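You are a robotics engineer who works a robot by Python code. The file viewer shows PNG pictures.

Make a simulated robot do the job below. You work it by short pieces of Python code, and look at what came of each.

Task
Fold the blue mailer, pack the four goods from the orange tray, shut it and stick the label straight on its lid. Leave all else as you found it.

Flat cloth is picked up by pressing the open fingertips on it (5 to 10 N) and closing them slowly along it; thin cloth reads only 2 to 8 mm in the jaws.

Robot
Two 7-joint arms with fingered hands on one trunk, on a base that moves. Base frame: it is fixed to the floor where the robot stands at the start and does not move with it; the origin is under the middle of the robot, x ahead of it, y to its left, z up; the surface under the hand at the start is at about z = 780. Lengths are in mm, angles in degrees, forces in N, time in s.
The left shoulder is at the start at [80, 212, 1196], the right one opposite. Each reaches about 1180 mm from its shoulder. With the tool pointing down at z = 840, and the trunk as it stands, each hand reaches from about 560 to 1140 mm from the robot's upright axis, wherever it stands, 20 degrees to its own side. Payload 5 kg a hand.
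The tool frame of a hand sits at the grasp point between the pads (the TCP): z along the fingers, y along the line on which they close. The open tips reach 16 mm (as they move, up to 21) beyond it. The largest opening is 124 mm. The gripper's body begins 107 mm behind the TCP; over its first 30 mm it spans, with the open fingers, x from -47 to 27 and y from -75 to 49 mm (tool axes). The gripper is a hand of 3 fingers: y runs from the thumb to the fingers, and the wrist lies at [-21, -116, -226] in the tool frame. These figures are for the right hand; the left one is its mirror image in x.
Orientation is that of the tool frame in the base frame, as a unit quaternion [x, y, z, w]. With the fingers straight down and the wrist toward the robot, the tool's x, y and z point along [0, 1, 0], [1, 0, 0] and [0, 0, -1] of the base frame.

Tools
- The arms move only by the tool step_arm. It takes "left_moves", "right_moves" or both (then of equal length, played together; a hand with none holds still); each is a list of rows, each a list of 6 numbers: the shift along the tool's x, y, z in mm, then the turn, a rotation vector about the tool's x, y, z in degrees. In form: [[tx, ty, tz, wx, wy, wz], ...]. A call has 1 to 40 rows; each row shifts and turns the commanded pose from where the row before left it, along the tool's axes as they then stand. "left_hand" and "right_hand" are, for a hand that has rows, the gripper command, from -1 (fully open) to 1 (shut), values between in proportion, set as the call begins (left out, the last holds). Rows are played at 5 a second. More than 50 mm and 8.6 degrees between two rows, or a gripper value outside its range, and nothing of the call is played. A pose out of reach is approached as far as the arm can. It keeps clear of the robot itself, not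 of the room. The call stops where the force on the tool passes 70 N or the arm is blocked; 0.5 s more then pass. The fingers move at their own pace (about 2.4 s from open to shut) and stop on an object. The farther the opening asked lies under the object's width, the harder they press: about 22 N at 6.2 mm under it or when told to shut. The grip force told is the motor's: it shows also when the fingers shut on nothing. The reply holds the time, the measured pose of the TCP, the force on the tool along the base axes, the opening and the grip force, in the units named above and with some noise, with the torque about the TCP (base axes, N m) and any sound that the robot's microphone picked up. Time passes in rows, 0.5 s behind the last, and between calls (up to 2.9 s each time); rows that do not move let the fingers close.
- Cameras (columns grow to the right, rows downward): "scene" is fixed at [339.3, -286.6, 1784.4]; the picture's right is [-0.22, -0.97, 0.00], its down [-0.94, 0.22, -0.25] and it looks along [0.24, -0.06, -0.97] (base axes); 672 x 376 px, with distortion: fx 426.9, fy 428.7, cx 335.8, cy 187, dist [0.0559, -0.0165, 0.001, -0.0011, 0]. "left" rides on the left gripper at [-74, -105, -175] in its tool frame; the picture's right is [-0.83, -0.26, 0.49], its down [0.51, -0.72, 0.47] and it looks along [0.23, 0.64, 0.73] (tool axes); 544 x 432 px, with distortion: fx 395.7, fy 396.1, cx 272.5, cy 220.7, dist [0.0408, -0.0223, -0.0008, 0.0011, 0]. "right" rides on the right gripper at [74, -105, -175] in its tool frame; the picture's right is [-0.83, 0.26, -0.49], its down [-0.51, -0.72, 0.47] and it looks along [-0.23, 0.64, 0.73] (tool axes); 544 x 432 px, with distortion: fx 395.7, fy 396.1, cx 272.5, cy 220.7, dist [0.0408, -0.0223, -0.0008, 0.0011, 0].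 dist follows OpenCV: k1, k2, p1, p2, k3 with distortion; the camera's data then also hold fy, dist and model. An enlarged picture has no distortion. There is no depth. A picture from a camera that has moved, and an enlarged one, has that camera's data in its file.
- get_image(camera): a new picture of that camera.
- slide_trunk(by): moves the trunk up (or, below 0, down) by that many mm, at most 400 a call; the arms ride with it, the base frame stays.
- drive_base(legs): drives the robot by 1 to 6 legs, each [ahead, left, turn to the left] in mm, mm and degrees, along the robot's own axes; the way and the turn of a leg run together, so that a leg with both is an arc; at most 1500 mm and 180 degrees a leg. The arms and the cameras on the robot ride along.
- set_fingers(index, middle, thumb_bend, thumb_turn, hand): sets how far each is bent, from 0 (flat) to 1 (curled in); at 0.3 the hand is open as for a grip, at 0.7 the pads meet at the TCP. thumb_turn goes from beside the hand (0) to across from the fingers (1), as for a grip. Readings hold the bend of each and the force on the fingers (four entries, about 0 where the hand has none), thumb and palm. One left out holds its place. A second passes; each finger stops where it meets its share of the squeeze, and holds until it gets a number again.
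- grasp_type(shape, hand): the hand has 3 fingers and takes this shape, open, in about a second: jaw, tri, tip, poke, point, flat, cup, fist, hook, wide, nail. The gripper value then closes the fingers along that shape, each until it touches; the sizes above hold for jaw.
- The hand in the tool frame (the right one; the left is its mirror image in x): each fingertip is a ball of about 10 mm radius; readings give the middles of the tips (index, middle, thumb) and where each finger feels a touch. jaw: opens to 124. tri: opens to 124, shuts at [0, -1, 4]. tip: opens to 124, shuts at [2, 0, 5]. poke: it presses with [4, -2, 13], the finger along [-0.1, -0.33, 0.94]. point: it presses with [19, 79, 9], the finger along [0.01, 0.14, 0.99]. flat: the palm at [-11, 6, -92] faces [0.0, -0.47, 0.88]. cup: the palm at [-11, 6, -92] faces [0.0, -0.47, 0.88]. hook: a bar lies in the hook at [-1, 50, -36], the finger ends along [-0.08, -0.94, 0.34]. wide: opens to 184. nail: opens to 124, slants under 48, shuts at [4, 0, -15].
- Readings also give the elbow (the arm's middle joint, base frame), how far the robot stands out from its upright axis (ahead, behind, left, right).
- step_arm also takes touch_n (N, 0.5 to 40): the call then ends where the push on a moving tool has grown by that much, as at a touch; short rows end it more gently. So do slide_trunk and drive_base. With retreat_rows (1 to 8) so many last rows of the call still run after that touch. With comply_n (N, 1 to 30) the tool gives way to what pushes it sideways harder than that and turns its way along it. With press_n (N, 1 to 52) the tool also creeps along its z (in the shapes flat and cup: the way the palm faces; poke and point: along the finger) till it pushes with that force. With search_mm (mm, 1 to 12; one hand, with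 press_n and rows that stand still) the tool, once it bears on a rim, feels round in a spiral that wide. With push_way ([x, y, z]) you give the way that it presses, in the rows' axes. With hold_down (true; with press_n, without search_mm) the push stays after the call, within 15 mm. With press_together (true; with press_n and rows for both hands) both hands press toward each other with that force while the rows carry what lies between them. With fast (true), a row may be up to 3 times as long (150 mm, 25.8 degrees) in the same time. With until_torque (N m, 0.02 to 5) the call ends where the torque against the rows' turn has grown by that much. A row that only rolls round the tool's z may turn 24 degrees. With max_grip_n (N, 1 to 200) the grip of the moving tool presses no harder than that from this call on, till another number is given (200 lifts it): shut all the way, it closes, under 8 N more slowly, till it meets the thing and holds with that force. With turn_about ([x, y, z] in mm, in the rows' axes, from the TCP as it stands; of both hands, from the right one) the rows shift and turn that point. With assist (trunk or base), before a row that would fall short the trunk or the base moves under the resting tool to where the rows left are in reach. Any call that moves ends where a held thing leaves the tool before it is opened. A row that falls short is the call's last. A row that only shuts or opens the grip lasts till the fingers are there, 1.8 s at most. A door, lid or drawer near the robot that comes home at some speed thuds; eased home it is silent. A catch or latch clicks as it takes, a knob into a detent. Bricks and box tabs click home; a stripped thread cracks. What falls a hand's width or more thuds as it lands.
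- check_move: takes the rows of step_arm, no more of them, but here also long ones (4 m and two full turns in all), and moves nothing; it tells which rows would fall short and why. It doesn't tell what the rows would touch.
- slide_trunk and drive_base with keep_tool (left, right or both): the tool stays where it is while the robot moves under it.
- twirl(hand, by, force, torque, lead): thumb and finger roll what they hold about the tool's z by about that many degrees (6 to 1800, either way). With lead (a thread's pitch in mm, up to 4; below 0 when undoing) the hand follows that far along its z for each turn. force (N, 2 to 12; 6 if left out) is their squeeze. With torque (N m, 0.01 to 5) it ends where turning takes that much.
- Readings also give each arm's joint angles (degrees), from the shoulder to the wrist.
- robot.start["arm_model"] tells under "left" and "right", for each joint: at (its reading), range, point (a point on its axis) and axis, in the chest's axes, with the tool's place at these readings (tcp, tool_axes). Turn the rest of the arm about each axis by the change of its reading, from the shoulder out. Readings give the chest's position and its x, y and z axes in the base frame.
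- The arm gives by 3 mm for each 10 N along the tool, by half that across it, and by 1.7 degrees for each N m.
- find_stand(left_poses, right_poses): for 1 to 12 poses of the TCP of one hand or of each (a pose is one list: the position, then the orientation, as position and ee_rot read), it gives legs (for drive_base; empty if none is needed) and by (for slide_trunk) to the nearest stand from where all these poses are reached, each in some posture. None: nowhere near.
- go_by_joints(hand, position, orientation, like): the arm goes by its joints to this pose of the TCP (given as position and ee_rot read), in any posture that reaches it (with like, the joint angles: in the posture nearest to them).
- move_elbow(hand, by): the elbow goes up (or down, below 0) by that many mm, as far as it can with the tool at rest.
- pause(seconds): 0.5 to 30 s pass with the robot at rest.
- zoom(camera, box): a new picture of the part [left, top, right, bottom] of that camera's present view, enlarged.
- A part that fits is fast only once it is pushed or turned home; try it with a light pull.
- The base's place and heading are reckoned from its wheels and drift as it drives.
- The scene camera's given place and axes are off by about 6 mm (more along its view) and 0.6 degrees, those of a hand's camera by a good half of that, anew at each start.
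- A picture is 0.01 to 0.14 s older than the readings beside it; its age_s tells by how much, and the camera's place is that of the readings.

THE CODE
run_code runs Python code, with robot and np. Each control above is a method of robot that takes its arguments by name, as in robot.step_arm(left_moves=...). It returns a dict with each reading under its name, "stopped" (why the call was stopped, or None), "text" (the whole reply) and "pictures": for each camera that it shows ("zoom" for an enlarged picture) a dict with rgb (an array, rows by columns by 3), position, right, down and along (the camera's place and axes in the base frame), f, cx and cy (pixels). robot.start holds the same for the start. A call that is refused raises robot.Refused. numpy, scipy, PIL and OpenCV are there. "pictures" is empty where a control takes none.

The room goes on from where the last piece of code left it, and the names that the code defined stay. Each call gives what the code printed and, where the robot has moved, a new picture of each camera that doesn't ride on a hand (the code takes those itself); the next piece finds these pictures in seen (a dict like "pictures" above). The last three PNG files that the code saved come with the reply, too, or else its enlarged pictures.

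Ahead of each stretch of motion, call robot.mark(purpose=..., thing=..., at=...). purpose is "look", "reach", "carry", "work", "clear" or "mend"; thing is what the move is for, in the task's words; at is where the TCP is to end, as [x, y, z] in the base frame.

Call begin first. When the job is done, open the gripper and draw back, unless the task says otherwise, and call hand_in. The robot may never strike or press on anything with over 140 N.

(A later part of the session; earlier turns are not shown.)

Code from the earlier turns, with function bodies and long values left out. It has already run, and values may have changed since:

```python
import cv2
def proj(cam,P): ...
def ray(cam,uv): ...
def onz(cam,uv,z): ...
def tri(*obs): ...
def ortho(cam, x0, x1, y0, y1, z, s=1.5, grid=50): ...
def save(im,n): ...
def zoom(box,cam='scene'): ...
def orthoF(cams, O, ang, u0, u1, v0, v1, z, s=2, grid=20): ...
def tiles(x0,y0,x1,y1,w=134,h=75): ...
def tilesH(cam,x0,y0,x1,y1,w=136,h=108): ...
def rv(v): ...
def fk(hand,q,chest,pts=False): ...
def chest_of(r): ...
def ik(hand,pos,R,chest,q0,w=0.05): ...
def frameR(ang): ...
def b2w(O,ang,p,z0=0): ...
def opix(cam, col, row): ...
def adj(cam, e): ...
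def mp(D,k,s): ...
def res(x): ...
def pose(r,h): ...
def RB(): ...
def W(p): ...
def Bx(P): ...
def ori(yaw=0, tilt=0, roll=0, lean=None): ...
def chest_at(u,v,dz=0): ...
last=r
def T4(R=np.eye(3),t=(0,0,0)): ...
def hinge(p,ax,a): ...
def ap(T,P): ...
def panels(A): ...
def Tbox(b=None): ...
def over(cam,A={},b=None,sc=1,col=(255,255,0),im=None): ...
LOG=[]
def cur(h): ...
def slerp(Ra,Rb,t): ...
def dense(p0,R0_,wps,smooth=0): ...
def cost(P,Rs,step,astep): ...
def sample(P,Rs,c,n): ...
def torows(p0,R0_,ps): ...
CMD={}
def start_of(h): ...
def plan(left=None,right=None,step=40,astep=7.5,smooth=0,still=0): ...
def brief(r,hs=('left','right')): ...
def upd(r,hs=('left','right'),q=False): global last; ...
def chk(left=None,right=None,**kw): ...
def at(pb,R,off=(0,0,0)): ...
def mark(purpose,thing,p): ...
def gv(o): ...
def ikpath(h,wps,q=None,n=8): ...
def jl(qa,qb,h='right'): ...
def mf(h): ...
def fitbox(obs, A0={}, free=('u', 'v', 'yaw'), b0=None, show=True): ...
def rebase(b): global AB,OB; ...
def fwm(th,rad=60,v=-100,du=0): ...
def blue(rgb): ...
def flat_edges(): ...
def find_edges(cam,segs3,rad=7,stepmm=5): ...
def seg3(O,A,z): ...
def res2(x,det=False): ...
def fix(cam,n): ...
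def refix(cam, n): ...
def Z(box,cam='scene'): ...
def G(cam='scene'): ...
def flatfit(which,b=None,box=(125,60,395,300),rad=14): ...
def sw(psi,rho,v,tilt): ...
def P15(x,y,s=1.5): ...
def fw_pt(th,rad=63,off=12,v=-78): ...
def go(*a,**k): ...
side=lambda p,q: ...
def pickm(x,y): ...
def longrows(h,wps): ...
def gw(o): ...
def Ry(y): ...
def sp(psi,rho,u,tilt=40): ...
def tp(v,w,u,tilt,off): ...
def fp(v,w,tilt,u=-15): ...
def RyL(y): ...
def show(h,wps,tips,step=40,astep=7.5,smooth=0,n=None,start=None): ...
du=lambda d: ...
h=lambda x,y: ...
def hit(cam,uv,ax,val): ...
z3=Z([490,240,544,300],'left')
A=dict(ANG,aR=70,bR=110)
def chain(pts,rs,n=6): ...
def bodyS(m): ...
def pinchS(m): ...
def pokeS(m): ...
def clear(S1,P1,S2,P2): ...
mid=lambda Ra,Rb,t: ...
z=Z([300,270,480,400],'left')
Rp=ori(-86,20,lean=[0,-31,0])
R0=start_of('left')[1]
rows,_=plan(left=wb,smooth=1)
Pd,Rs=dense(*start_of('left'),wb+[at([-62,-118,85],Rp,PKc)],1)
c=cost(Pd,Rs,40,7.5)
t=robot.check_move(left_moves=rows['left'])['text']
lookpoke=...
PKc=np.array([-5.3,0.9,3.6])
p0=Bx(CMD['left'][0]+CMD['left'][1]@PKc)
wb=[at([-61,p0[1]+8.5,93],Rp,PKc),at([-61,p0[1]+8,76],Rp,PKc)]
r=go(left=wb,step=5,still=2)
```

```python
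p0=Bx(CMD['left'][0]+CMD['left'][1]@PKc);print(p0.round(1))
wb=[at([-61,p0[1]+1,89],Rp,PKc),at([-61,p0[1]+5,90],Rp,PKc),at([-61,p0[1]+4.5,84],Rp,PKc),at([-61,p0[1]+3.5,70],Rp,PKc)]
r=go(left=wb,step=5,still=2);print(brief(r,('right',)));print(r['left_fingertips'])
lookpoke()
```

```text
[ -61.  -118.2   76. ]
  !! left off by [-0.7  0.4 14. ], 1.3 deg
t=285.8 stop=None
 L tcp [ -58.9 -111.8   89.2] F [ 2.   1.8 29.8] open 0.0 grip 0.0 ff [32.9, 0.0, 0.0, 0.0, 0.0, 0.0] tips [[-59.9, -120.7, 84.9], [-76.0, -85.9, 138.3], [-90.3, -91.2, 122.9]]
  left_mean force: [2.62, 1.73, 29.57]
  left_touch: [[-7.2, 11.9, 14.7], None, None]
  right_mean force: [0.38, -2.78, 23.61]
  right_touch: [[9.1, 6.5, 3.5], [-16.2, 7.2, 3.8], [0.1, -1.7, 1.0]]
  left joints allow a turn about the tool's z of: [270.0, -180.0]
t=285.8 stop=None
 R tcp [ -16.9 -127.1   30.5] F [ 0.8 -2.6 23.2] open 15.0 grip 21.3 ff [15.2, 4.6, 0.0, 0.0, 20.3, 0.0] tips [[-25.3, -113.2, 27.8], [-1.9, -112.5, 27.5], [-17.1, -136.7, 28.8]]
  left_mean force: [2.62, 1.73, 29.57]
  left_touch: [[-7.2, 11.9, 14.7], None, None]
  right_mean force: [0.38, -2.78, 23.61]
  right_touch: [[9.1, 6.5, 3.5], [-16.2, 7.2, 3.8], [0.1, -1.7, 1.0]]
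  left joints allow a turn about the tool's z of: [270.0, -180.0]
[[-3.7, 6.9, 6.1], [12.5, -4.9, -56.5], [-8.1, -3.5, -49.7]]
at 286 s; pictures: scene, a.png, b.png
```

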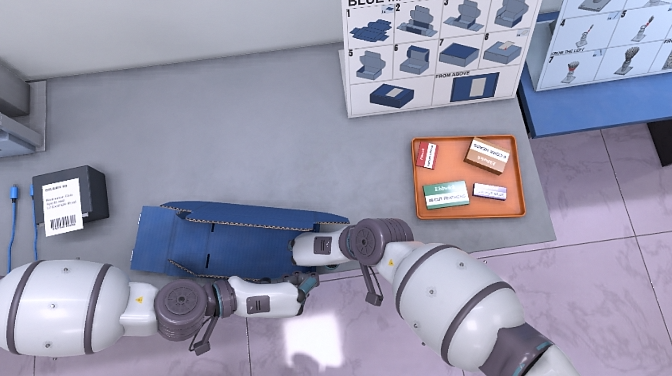

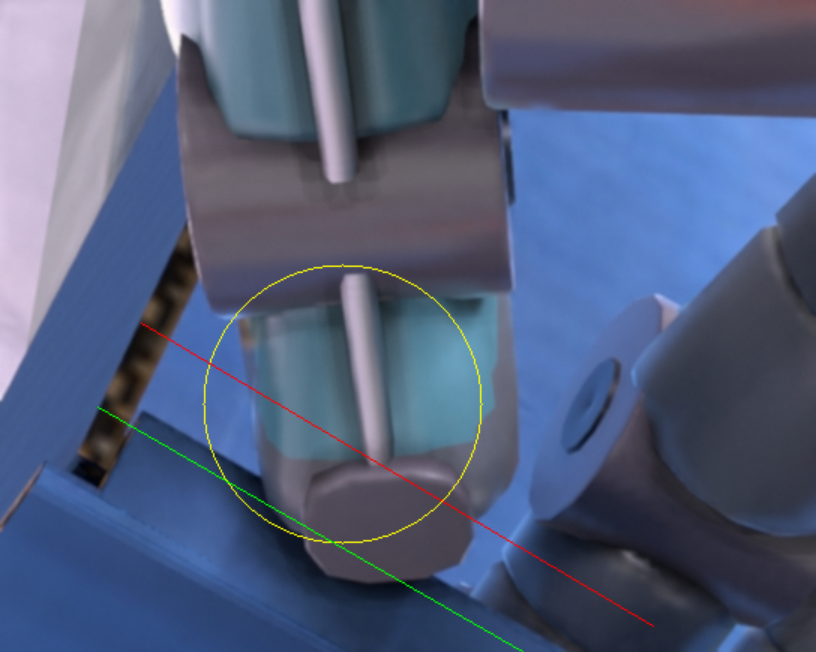

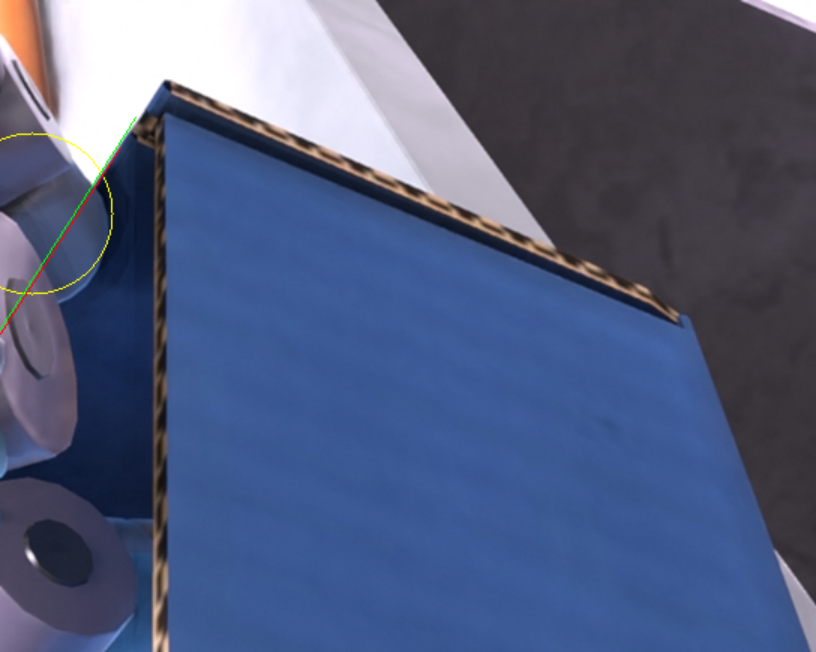

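```python
keys=set()
for L in LOG: keys|=set(L.keys())
print(sorted(k for k in keys if not k.startswith('left_') and not k.startswith('right_')))
za=Z([200,178,250,218],'right');zb=Z([285,245,335,285],'left')
save(cv2.resize(za['rgb'],None,fx=1.5,fy=1.5),'a.png');save(cv2.resize(zb['rgb'],None,fx=1.5,fy=1.5),'b.png')
s=Z([110,180,370,326]);save(over(s,A,sc=1.5),'c.png')
print(Bx(za['position']).round(0),Bx(zb['position']).round(0))
```

```text
['chest axes', 'chest position', 'clock', "left joints allow a turn about the tool's z of", "right joints allow a turn about the tool's z of", 'robot x, y, heading', 'stands out', 'stopped', 'stopped in row 4 (left hand)', 'stopped in row 4 (right hand)', 'stopped in row 5 (right hand)', 'stopped in row 6 (left hand)', 'stopped in row 7 (left hand)', 'text', 'trunk travel left (down, up)']
[ -88. -237.  197.] [-192.   44.  152.]
at 286 s; pictures: a.png, b.png, c.png
```

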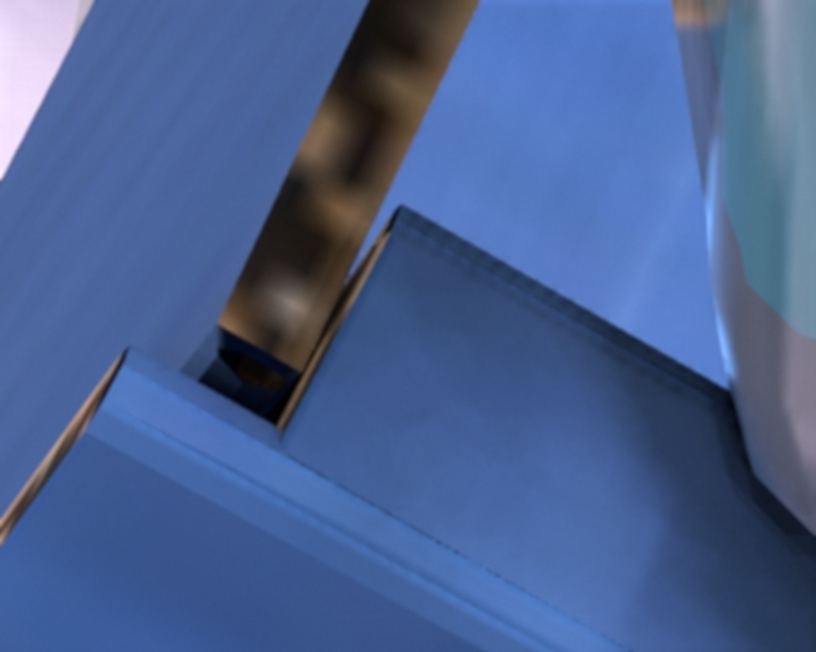

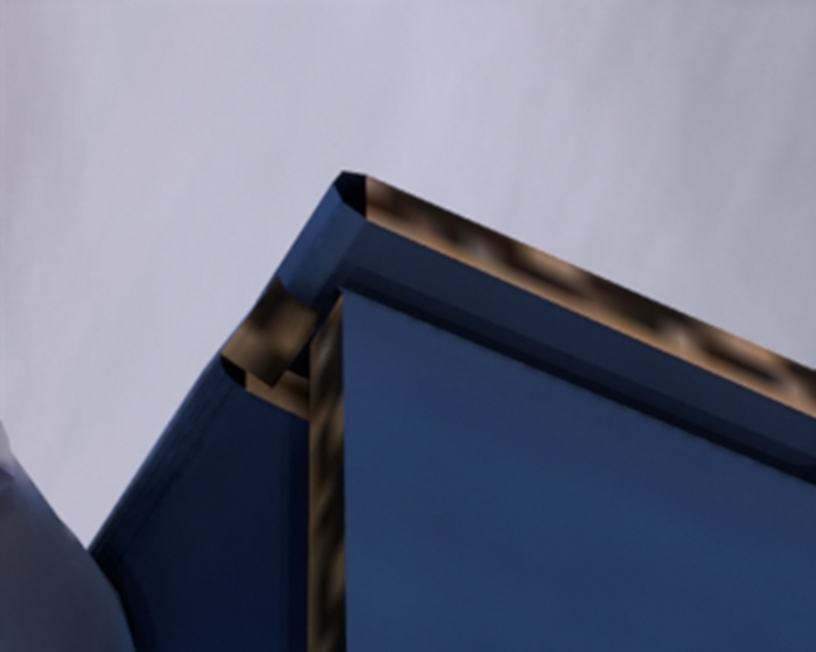

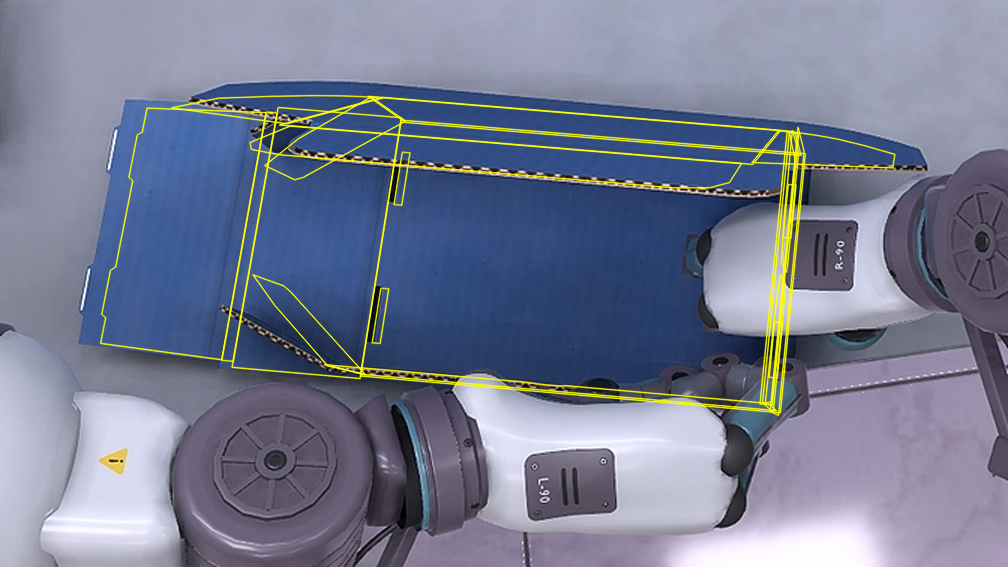

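```python
h15=lambda x,y:np.array([(x+.5)/1.5-.5,(y+.5)/1.5-.5])
def tri2(c1,u1,c2,u2):
    o1,o2=c1['position'],c2['position'];d1,d2=ray(c1,u1),ray(c2,u2);d1=d1/np.linalg.norm(d1);d2=d2/np.linalg.norm(d2)
    t=np.linalg.lstsq(np.c_[d1,-d2],o2-o1,rcond=None)[0];a,b=o1+t[0]*d1,o2+t[1]*d2
    return Bx((a+b)/2),np.linalg.norm(a-b)
Pa,e1=tri2(za,h15(281,440),zb,h15(277,279));Pb,e2=tri2(za,h15(394,228),zb,h15(221,353));Ps,e3=tri2(za,h15(88,432),zb,h15(366,177))
print(Pa.round(1),Pb.round(1),Ps.round(1),e1,e2,e3,(Pb-Pa).round(2),np.degrees(np.arctan2((Pb-Pa)[2],(Pb-Pa)[1])))
def linedir(c1,a1,b1,c2,a2,b2):
    n1=np.cross(ray(c1,a1),ray(c1,b1));n2=np.cross(ray(c2,a2),ray(c2,b2));d=np.cross(n1,n2);return RB().T@d/np.linalg.norm(d)
print('side',linedir(za,h15(88,432),h15(0,545),zb,h15(366,177),h15(816,370)).round(3))
print('ftop',linedir(za,h15(219,322),h15(369,0),zb,h15(342,291),h15(346,651)).round(3))
print('spacer',linedir(za,h15(281,440),h15(394,228),zb,h15(277,279),h15(221,353)).round(3))
for n,uv in(('a',(277,279)),('b',(221,353)),('a_in',(318,316)),('b_in',(272,388)),('side out',(366,177)),('side in',(366,220)),('ftop out',(342,291)),('inner face top',(245,388))):
    print(n,hit(zb,h15(*uv),0,Pa[0]-(3.5 if 'side' in n else 3 if 'ftop' in n else 0)))
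```

```text
[ -72.  -131.4   75.4] [ -72.1 -125.8   78.1] [ -76.2 -133.    74. ] 1.2410825183240104 1.3884296919915176 1.222436208698339 [-0.08  5.56  2.7 ] 25.95764454321675
side [-0.02  0.1  -0.99]
ftop [ 0.02 -1.   -0.09]
spacer [ 0.   -0.9  -0.43]
a [ -72.  -132.4   74.8]
b [ -72.  -127.    77.4]
a_in [ -72.  -131.1   73.3]
b_in [ -72.  -126.1   75.5]
side out [ -75.5 -135.1   72.9]
side in [ -75.5 -132.5   73.1]
ftop out [ -75.  -128.7   74.2]
inner face top [ -72.  -125.6   76.6]
at 286 s; pictures: none, as the robot has not moved
```

```python
wb=[at([-60,-114,96],Rp,PKc),at([-56,-102,94],Rp,PKc),at([-56,-100,80],Rp,PKc)]
Pd,Rs=dense(*start_of('left'),wb,1);c=cost(Pd,Rs,40,7.5)
print([float(clear(pokeS(-1),P,pinchS(1),cur('right'))[0]) for P in sample(Pd,Rs,c,5)])
S=pokeS(-1);P=wb[-1];Pw=np.array([Bx(P[0]+P[1]@s[:3]) for s in S]);d=np.hypot(Pw[:,0]+76.5,np.maximum(Pw[:,2]-76,0))-S[:,3];print(d.round(0)[:54])
rows,_=plan(left=wb,smooth=1,step=10)
t=robot.check_move(left_moves=rows['left'])['text'];print(len(rows['left']),t[:100])
```

```text
[9.0, 8.2, 6.2, 5.3, 5.0]
[10.  8.  7.  8. 10. 13. 13. 18. 24. 30. 36. 43. 43. 51. 60. 69. 78. 87. 46. 42. 39. 36. 33. 31. 31. 35. 38. 42. 47. 51. 51. 59. 67. 76. 85. 94. 27. 23. 19.
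 15. 11.  8.  8. 10. 12. 15. 17. 20. 20. 29. 38. 47. 56. 66.]
6 every row is in reach
left fingertips at the last pose, as now bent (base frame): [[409.0, -216.0, 8
at 286 s; pictures: scene
```

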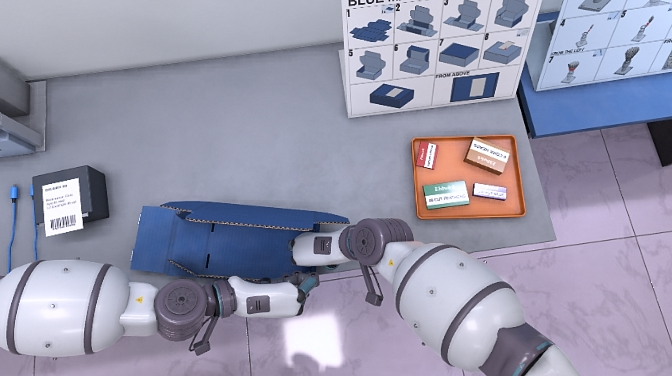

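```python
mark('mend','front wall of the blue mailer',wb[-1][0])
r=go(left=wb,step=10,smooth=1);print(brief(r,('right',)))
za=Z([195,170,265,226],'right');save(cv2.resize(za['rgb'],None,fx=1.5,fy=1.5),'a.png')
zb=Z([250,170,400,290],'left');save(cv2.resize(zb['rgb'],None,fx=1.5,fy=1.5),'b.png')
s=Z([110,180,370,326]);save(over(s,A,sc=1.5),'c.png')
```

```text
!! left off by [2.1 0.2 1.1], 0.5 deg
t=287.6 stop=None
 L tcp [-51.1 -97.4  86.4] F [ 0.5  0.1 -1.1] open 0.0 grip 0.0 ff [0.1, 0.0, 0.0, 0.0, 0.0, 0.1] tips [[-53.0, -99.8, 81.4], [-67.9, -72.4, 136.0], [-82.4, -77.4, 120.6]]
  right_touch: [[8.9, 8.0, 3.8], [-15.3, 7.6, 3.1], [0.5, -1.8, 1.6]]
  left joints allow a turn about the tool's z of: [260.0, -180.0]
t=287.6 stop=None
 R tcp [ -15.  -126.    29.5] F [-0.4  1.7 23.5] open 15.6 grip 22.3 ff [16.2, 5.6, 0.1, 0.1, 19.6, 0.0] tips [[-23.4, -112.1, 26.8], [-0.1, -110.4, 27.1], [-15.3, -134.7, 28.4]]
  right_touch: [[8.9, 8.0, 3.8], [-15.3, 7.6, 3.1], [0.5, -1.8, 1.6]]
  left joints allow a turn about the tool's z of: [260.0, -180.0]
at 288 s; pictures: scene, a.png, b.png, c.png
```

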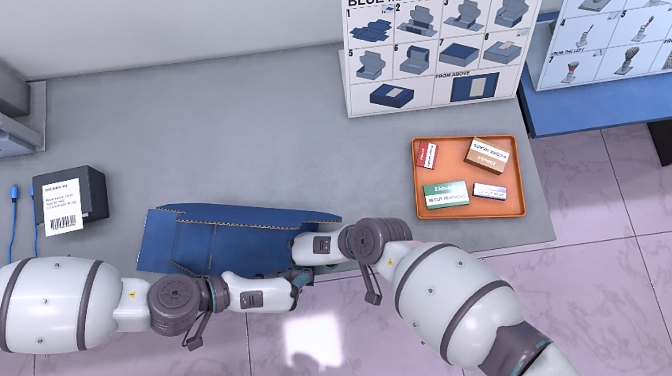

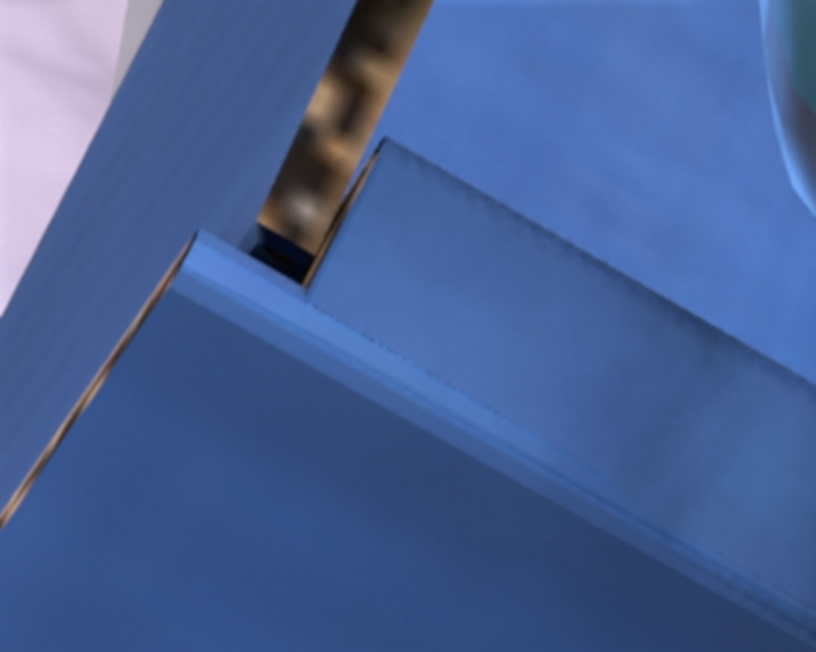

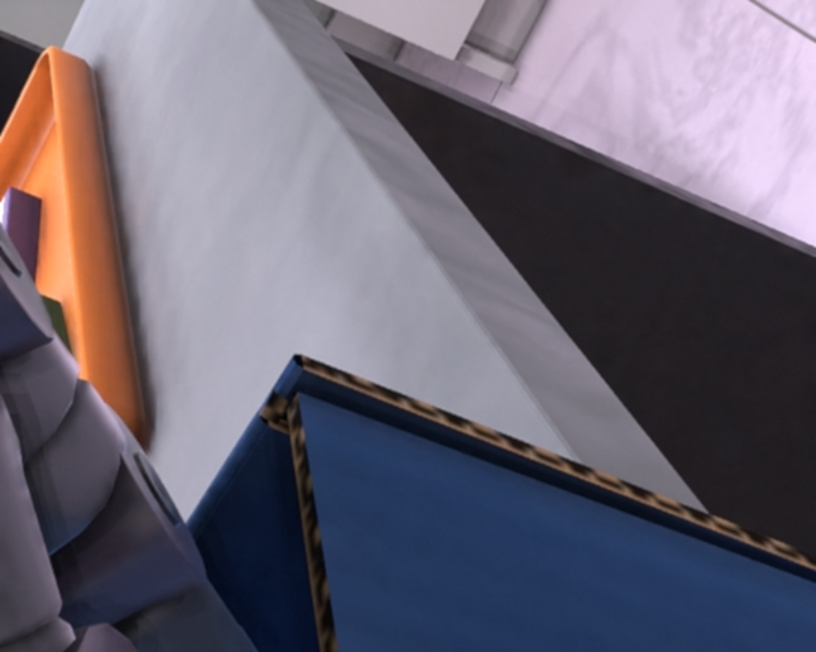

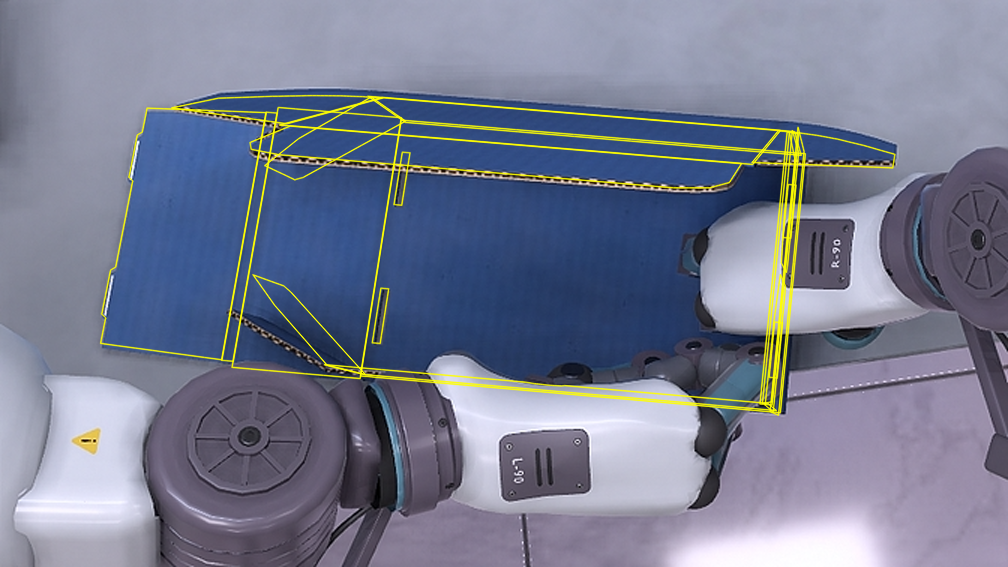

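```python
wb=[at([-71,-100,78],Rp,PKc)]
r=go(left=wb,step=4,still=1,touch_n=10);print(brief(r,('right',)))
za=Z([195,170,265,226],'right');save(cv2.resize(za['rgb'],None,fx=1.5,fy=1.5),'a.png')
zb=Z([250,170,400,290],'left');save(cv2.resize(zb['rgb'],None,fx=1.5,fy=1.5),'b.png')
```

```text
t=289.1 stop=None
 L tcp [-68.7 -97.5  82.4] F [1.2 0.7 1.4] open 0.0 grip 0.1 ff [1.0, 0.0, 0.2, 0.1, 0.0, 0.1] tips [[-71.4, -101.0, 77.7], [-85.8, -72.7, 132.0], [-100.2, -77.7, 116.5]]
  left_touch: [[-13.1, 1.8, 2.3], None, None]
  right_touch: [[9.0, 7.8, 4.1], [-16.2, 7.9, 3.3], [-0.1, -1.1, 1.5]]
  left joints allow a turn about the tool's z of: [160.0, -180.0]
t=289.1 stop=None
 R tcp [ -15.  -126.    29.4] F [-1.7  1.4 25.2] open 15.6 grip 21.8 ff [16.1, 5.5, 0.0, 0.0, 19.8, 0.0] tips [[-23.4, -112.1, 26.7], [-0.1, -110.4, 27.0], [-15.3, -134.7, 28.3]]
  left_touch: [[-13.1, 1.8, 2.3], None, None]
  right_touch: [[9.0, 7.8, 4.1], [-16.2, 7.9, 3.3], [-0.1, -1.1, 1.5]]
  left joints allow a turn about the tool's z of: [160.0, -180.0]
at 289 s; pictures: scene, a.png, b.png
```

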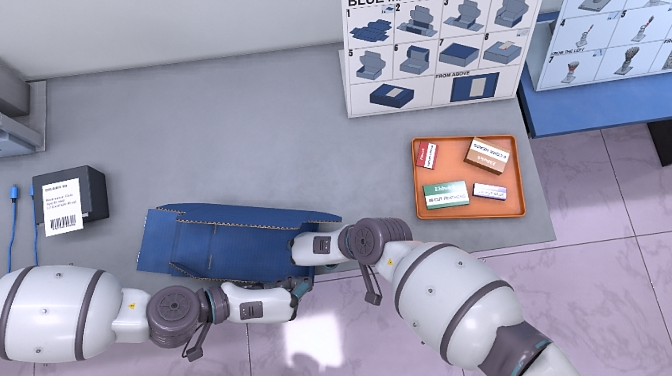

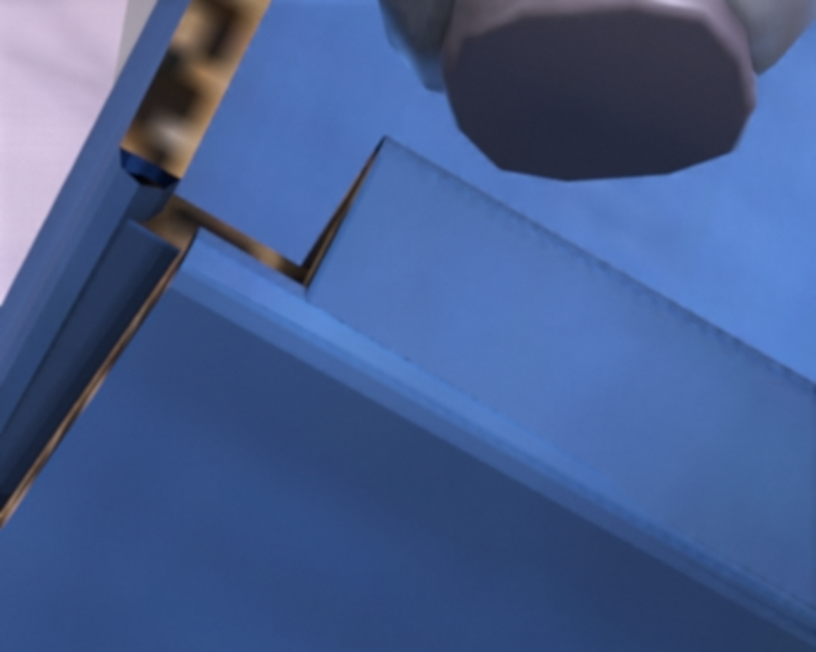

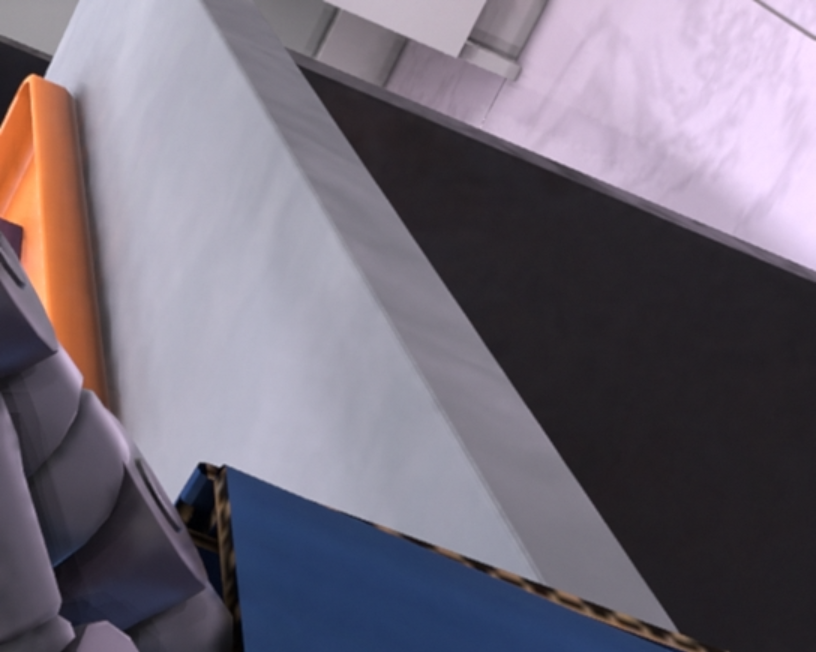

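```python
im=z3['rgb'].astype(float);im=np.clip((im/110)**0.7*255,0,255).astype(np.uint8)
save(cv2.resize(im[100:380,0:280],None,fx=3,fy=3,interpolation=cv2.INTER_CUBIC),'a.png')
sa=hit(z3,(22,141),2,2.2);sb=hit(z3,(175,348),2,2.2);print('slot inner rim',sa,sb,(sa+sb)/2)
for nm,pa,pb in(('strip',(54,155),(169,309)),('base',(47,122),(196,323))):
    for w in(0,1,2.2,3,4,5,6,7,8):
        a=hit(z3,pa,2,w);b_=hit(z3,pb,2,w);print(nm,w,((a+b_)/2-(sa+sb)/2).round(1),'len',round(np.linalg.norm(a-b_),1))
```

```text
slot inner rim [  56.2 -119.2    2.2] [  24.7 -119.3    2.2] [  40.45 -119.25    2.2 ]
strip 0 [ 3.4 -8.1 -2.2] len 24.0
strip 1 [ 2.7 -6.2 -1.2] len 23.9
strip 2.2 [ 1.8 -4.2  0. ] len 23.8
strip 3 [ 1.1 -2.8  0.8] len 23.6
strip 4 [ 0.4 -1.1  1.8] len 23.5
strip 5 [-0.5  0.7  2.8] len 23.4
strip 6 [-1.2  2.4  3.8] len 23.3
strip 7 [-2.   4.2  4.8] len 23.1
strip 8 [-2.8  5.9  5.8] len 23.0
base 0 [  5.1 -11.3  -2.2] len 31.6
base 1 [ 4.4 -9.6 -1.2] len 31.5
base 2.2 [ 3.4 -7.4  0. ] len 31.2
base 3 [ 2.8 -6.   0.8] len 31.1
base 4 [ 2.  -4.2  1.8] len 31.0
base 5 [ 1.2 -2.5  2.8] len 30.8
base 6 [ 0.5 -0.8  3.8] len 30.6
base 7 [-0.3  1.   4.8] len 30.5
base 8 [-1.1  2.8  5.8] len 30.3
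at 289 s; pictures: a.png
```

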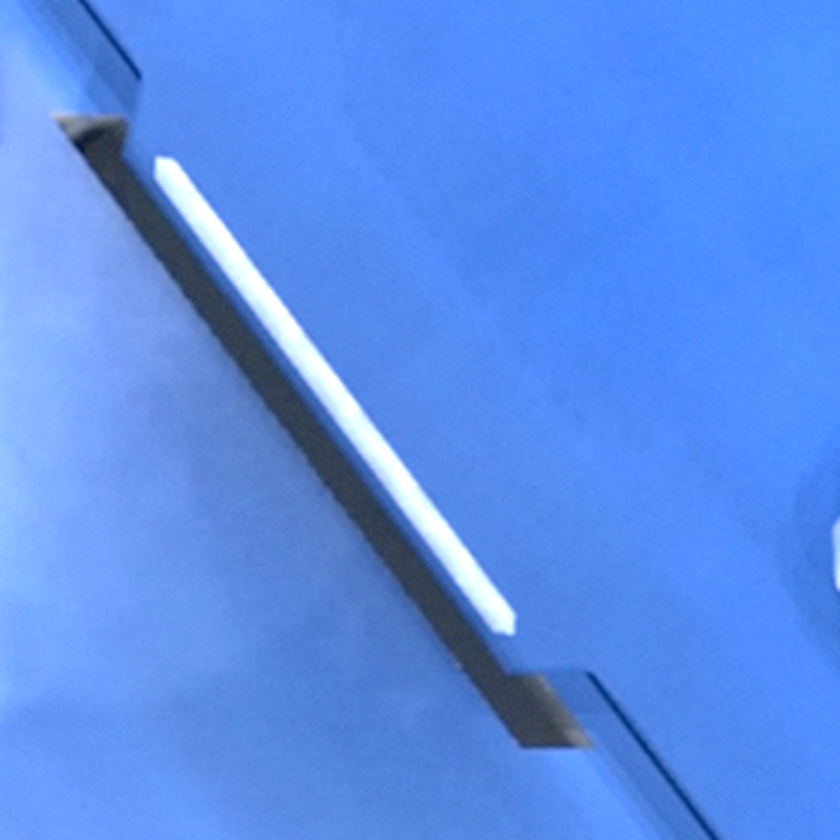

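```python
p,R=CMD.get('right') or cur('right');print(Bx(p).round(1),'right' in CMD)
wr=[(p+RB()@np.array([0,1,9.]),R)]
mark('work','right inner wall of the blue mailer',wr[-1][0])
r=go(right=wr,step=3,still=5,right_hand=1.0,max_grip_n=4);print(brief(r,('left',)))
za=Z([195,170,265,226],'right');save(cv2.resize(za['rgb'],None,fx=1.5,fy=1.5),'a.png')
zb=Z([250,230,330,294],'left');save(cv2.resize(zb['rgb'],None,fx=1.5,fy=1.5),'b.png')
l=G('left');save(over(l,A,sc=1.5),'c.png')
```

```text
[ -15. -127.   16.] True
t=291.3 stop=None
 R tcp [ -15.8 -125.2   25. ] F [ 0.4 -0.1  1. ] open 14.9 grip 3.4 ff [1.4, 0.0, 0.0, 0.0, 0.9, 0.0] tips [[-24.4, -109.2, 21.7], [-0.5, -108.5, 22.8], [-16.4, -137.1, 21.9]]
  left_mean force: [0.16, 0.1, -0.04]
  right_mean force: [0.45, 0.41, 1.68]
  right_touch: [[8.6, 5.3, 3.6], None, [0.1, -2.8, 1.9]]
  right joints allow a turn about the tool's z of: [30.0, -70.0]
t=291.3 stop=None
 L tcp [-66.4 -97.5  82.5] F [0.3 0.6 0.5] open 0.0 grip 0.0 ff [0.0, 0.1, 0.0, 0.0, 0.1, 0.0] tips [[-67.3, -101.2, 78.3], [-83.5, -72.9, 132.3], [-97.9, -77.9, 116.8]]
  left_mean force: [0.16, 0.1, -0.04]
  right_mean force: [0.45, 0.41, 1.68]
  right_touch: [[8.6, 5.3, 3.6], None, [0.1, -2.8, 1.9]]
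  right joints allow a turn about the tool's z of: [30.0, -70.0]
at 291 s; pictures: scene, a.png, b.png, c.png
```

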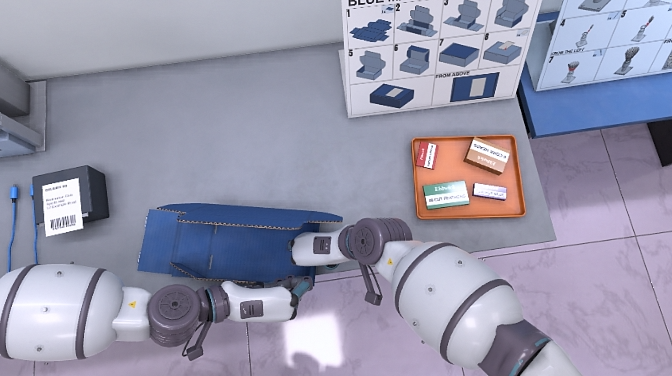

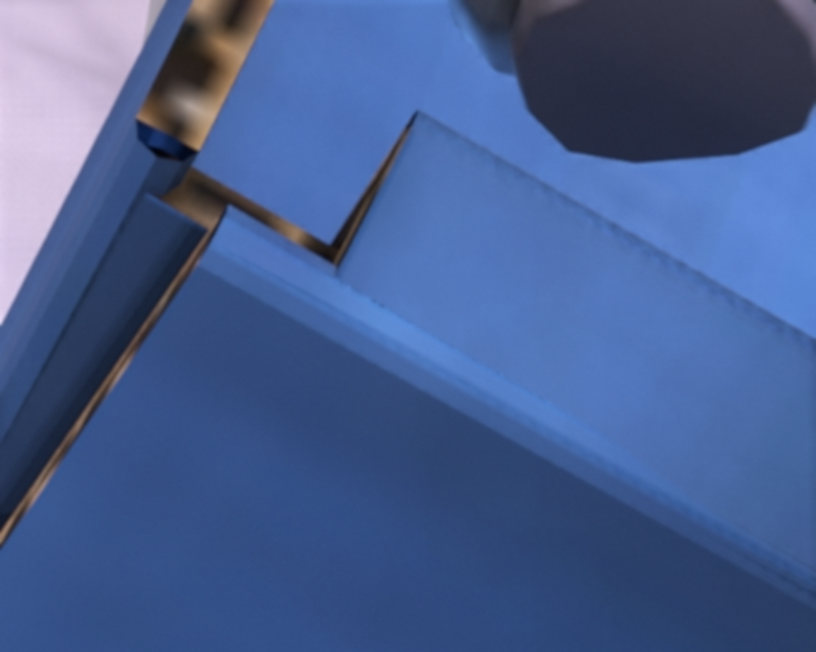

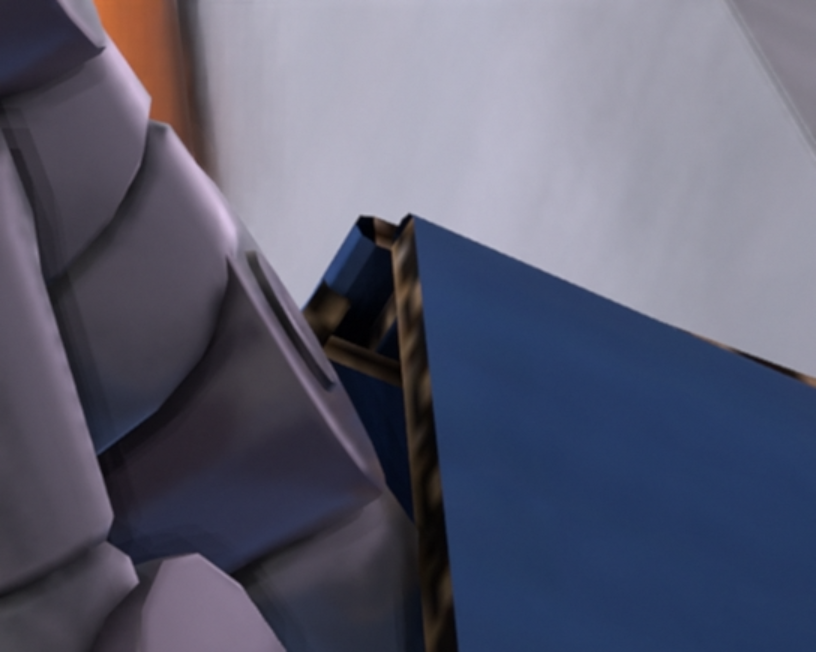

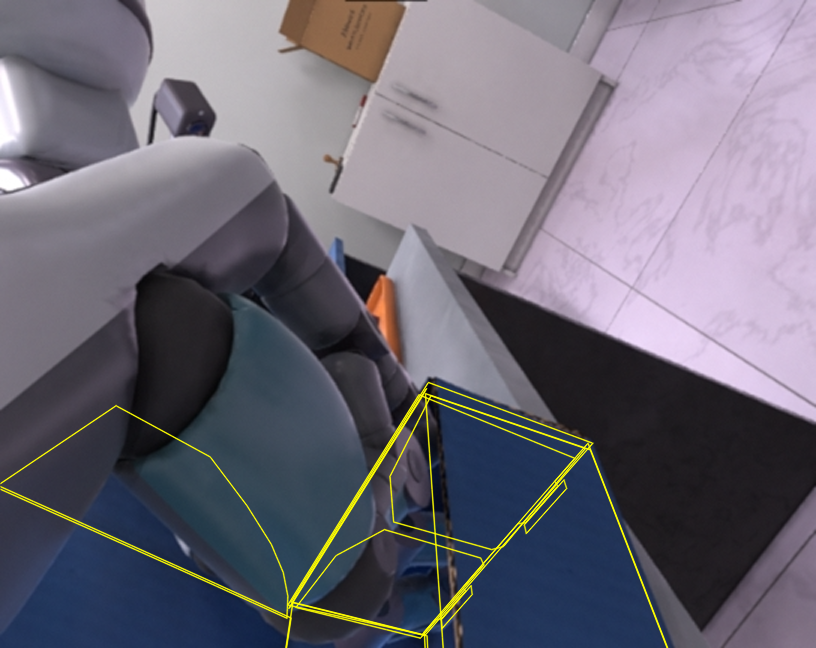

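```python
s0=G('scene')
for nm,pt in(('a.png',[-41,280,2]),('b.png',[-41,117,2])):
    u_,v_=proj(s0,W(pt));z=Z([int(u_-22),int(v_-12),int(u_+22),int(v_+13)]);save(cv2.resize(z['rgb'],None,fx=1.5,fy=1.5),nm)
print(hit(z3,(174,348.7),2,2.5),hit(z3,(197.7,349),2,2.5),hit(z3,(18.3,139.3),2,2.5),hit(z3,(41.7,140),2,2.5))
for w in (2.5,3,3.5,4,4.5): print(w,hit(z3,(40.7,150.7),2,w),hit(z3,(170.7,324),2,w))
for w in (5,5.5,6,6.5,7): print(w,hit(z3,(46.7,126),2,w),hit(z3,(196,324),2,w))
```

```text
[  24.4 -118.6    2.5] [  24.3 -122.8    2.5] [  56.2 -118.2    2.5] [  56.2 -122.6    2.5]
2.5 [  54.4 -120.9    2.5] [  27.9 -121.3    2.5]
3 [  54. -120.    3.] [  27.6 -120.4    3. ]
3.5 [  53.6 -119.1    3.5] [  27.2 -119.5    3.5]
4 [  53.2 -118.3    4. ] [  26.9 -118.7    4. ]
4.5 [  52.8 -117.4    4.5] [  26.5 -117.8    4.5]
5 [  56.4 -121.2    5. ] [  26.2 -121.5    5. ]
5.5 [  56.  -120.3    5.5] [  25.8 -120.7    5.5]
6 [  55.6 -119.4    6. ] [  25.5 -119.8    6. ]
6.5 [  55.1 -118.6    6.5] [  25.1 -118.9    6.5]
7 [  54.7 -117.7    7. ] [  24.8 -118.     7. ]
at 291 s; pictures: a.png, b.png
```

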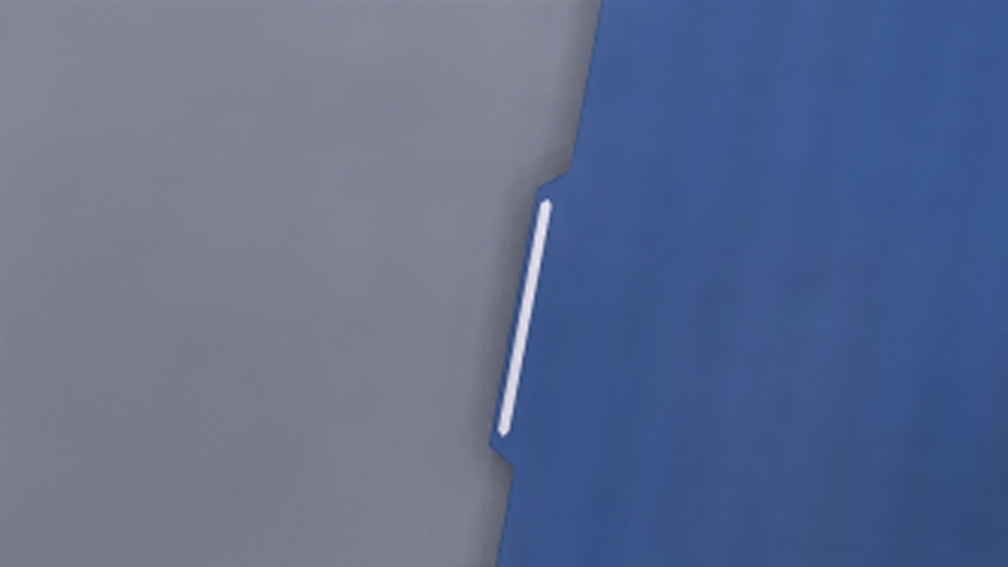

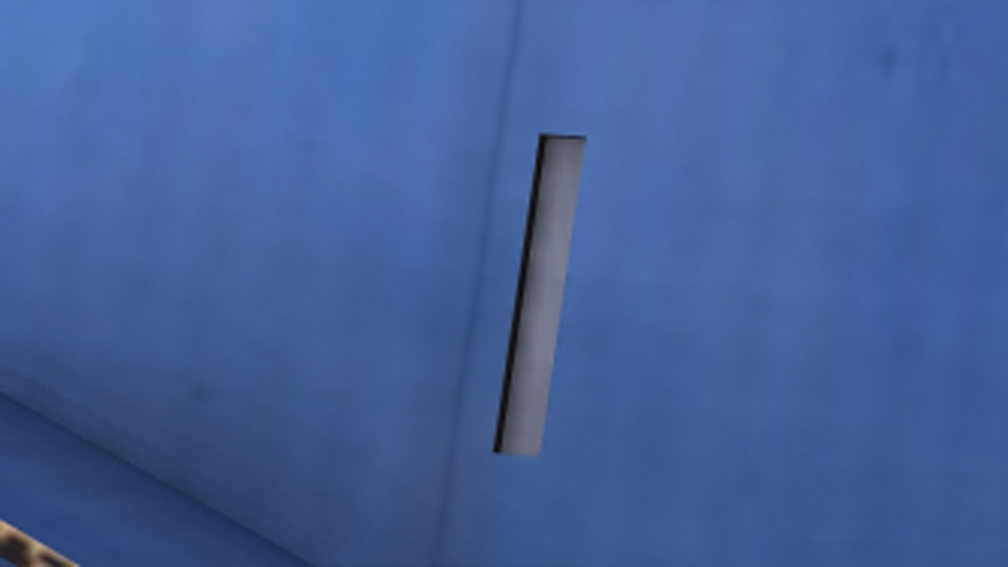

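```python
z=Z([360,280,544,432],'right');save(cv2.resize(z['rgb'],None,fx=1.5,fy=1.5),'a.png');save(over(z,A,sc=1.5),'b.png')
s0=G('scene');u_,v_=proj(s0,W([60,-125,76]));z6=Z([int(u_-40),int(v_-22),int(u_+40),int(v_+23)]);save(cv2.resize(z6['rgb'],None,fx=1.5,fy=1.5),'c.png')
```

```text
at 291 s; pictures: a.png, b.png, c.png
```

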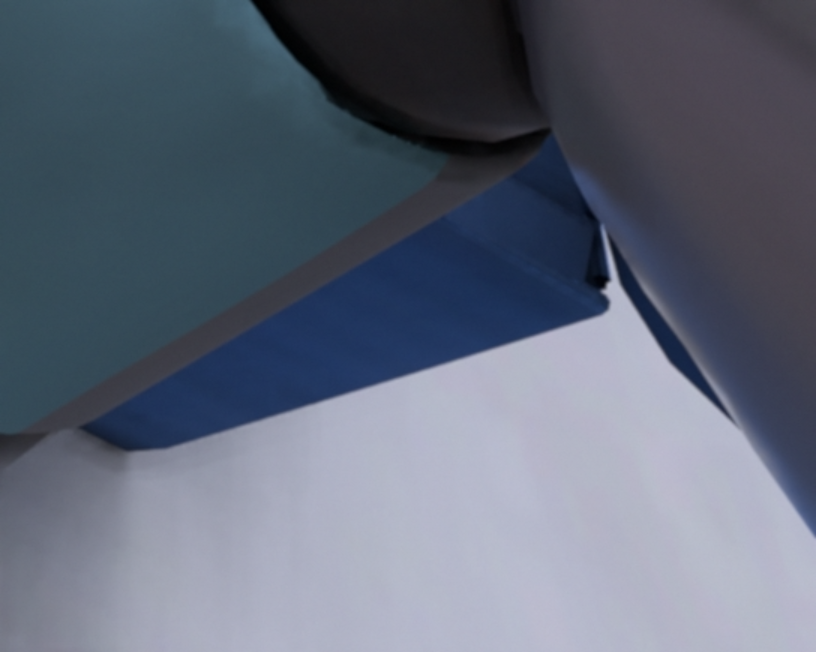

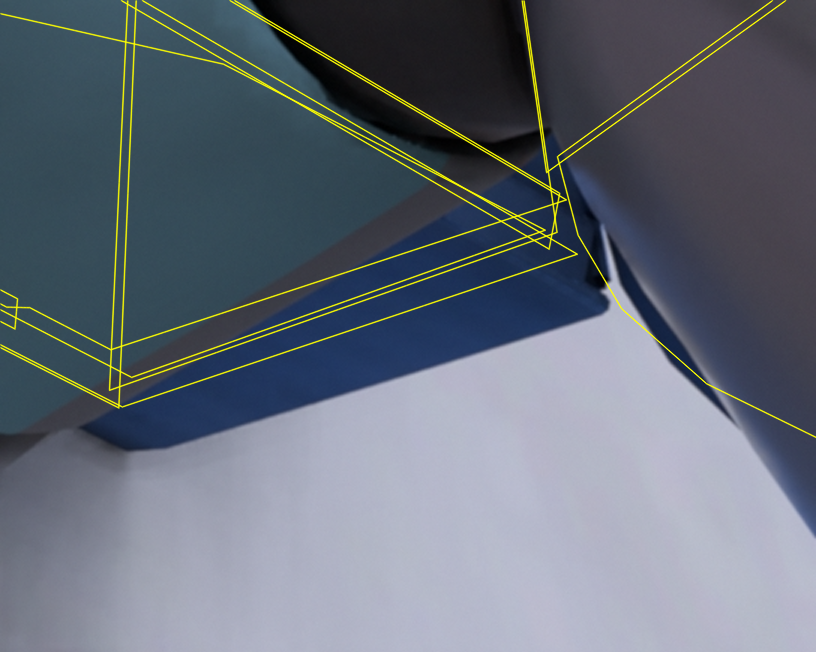

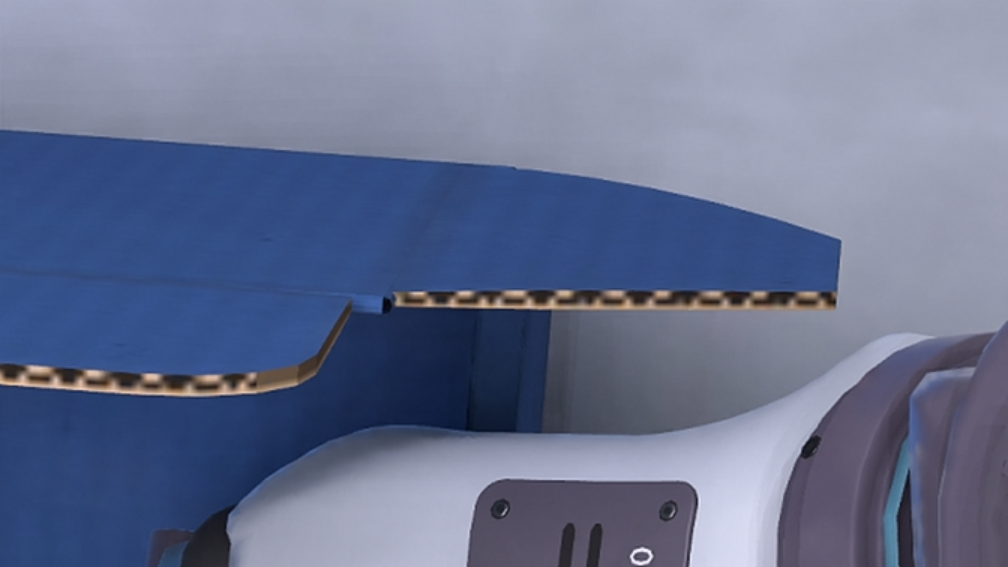

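```python
p,R=CMD.get('right') or cur('right');print(Bx(p).round(1))
wr=[(p+RB()@np.array([0,1.5,22.]),R)]
mark('reach','top of the right inner wall',W([-15,-123,92]))
r=go(right=wr,step=8,still=2,right_hand=0.72);print(brief(r,('left',)))
za=Z([195,150,295,230],'right');save(cv2.resize(za['rgb'],None,fx=1.5,fy=1.5),'a.png')
zb=Z([250,230,330,294],'left');save(cv2.resize(zb['rgb'],None,fx=1.5,fy=1.5),'b.png')
```

```text
[ -15. -126.   25.]
t=292.8 stop=None
 R tcp [ -15.2 -125.1   48.5] F [ 0.7 -0.1  1.3] open 29.5 grip 4.0 ff [0.1, 0.6, 0.0, 0.0, 0.8, 0.0] tips [[-23.2, -102.9, 46.1], [1.1, -102.4, 44.5], [-14.7, -146.4, 45.9]]
  left_mean force: [0.09, -0.15, 0.26]
  right_mean force: [-0.02, 0.07, -0.33]
  right_touch: [None, [-15.6, 14.3, 7.7], [-0.1, -11.1, 2.1]]
  right joints allow a turn about the tool's z of: [30.0, -80.0]
t=292.8 stop=None
 L tcp [-66.3 -97.4  82.4] F [-0.2 -0.6  0.3] open 0.0 grip 0.0 ff [0.1, 0.0, 0.1, 0.0, 0.0, 0.0] tips [[-68.0, -99.8, 78.0], [-83.4, -72.8, 132.1], [-97.8, -77.9, 116.6]]
  left_mean force: [0.09, -0.15, 0.26]
  right_mean force: [-0.02, 0.07, -0.33]
  right_touch: [None, [-15.6, 14.3, 7.7], [-0.1, -11.1, 2.1]]
  right joints allow a turn about the tool's z of: [30.0, -80.0]
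at 293 s; pictures: scene, a.png, b.png
```

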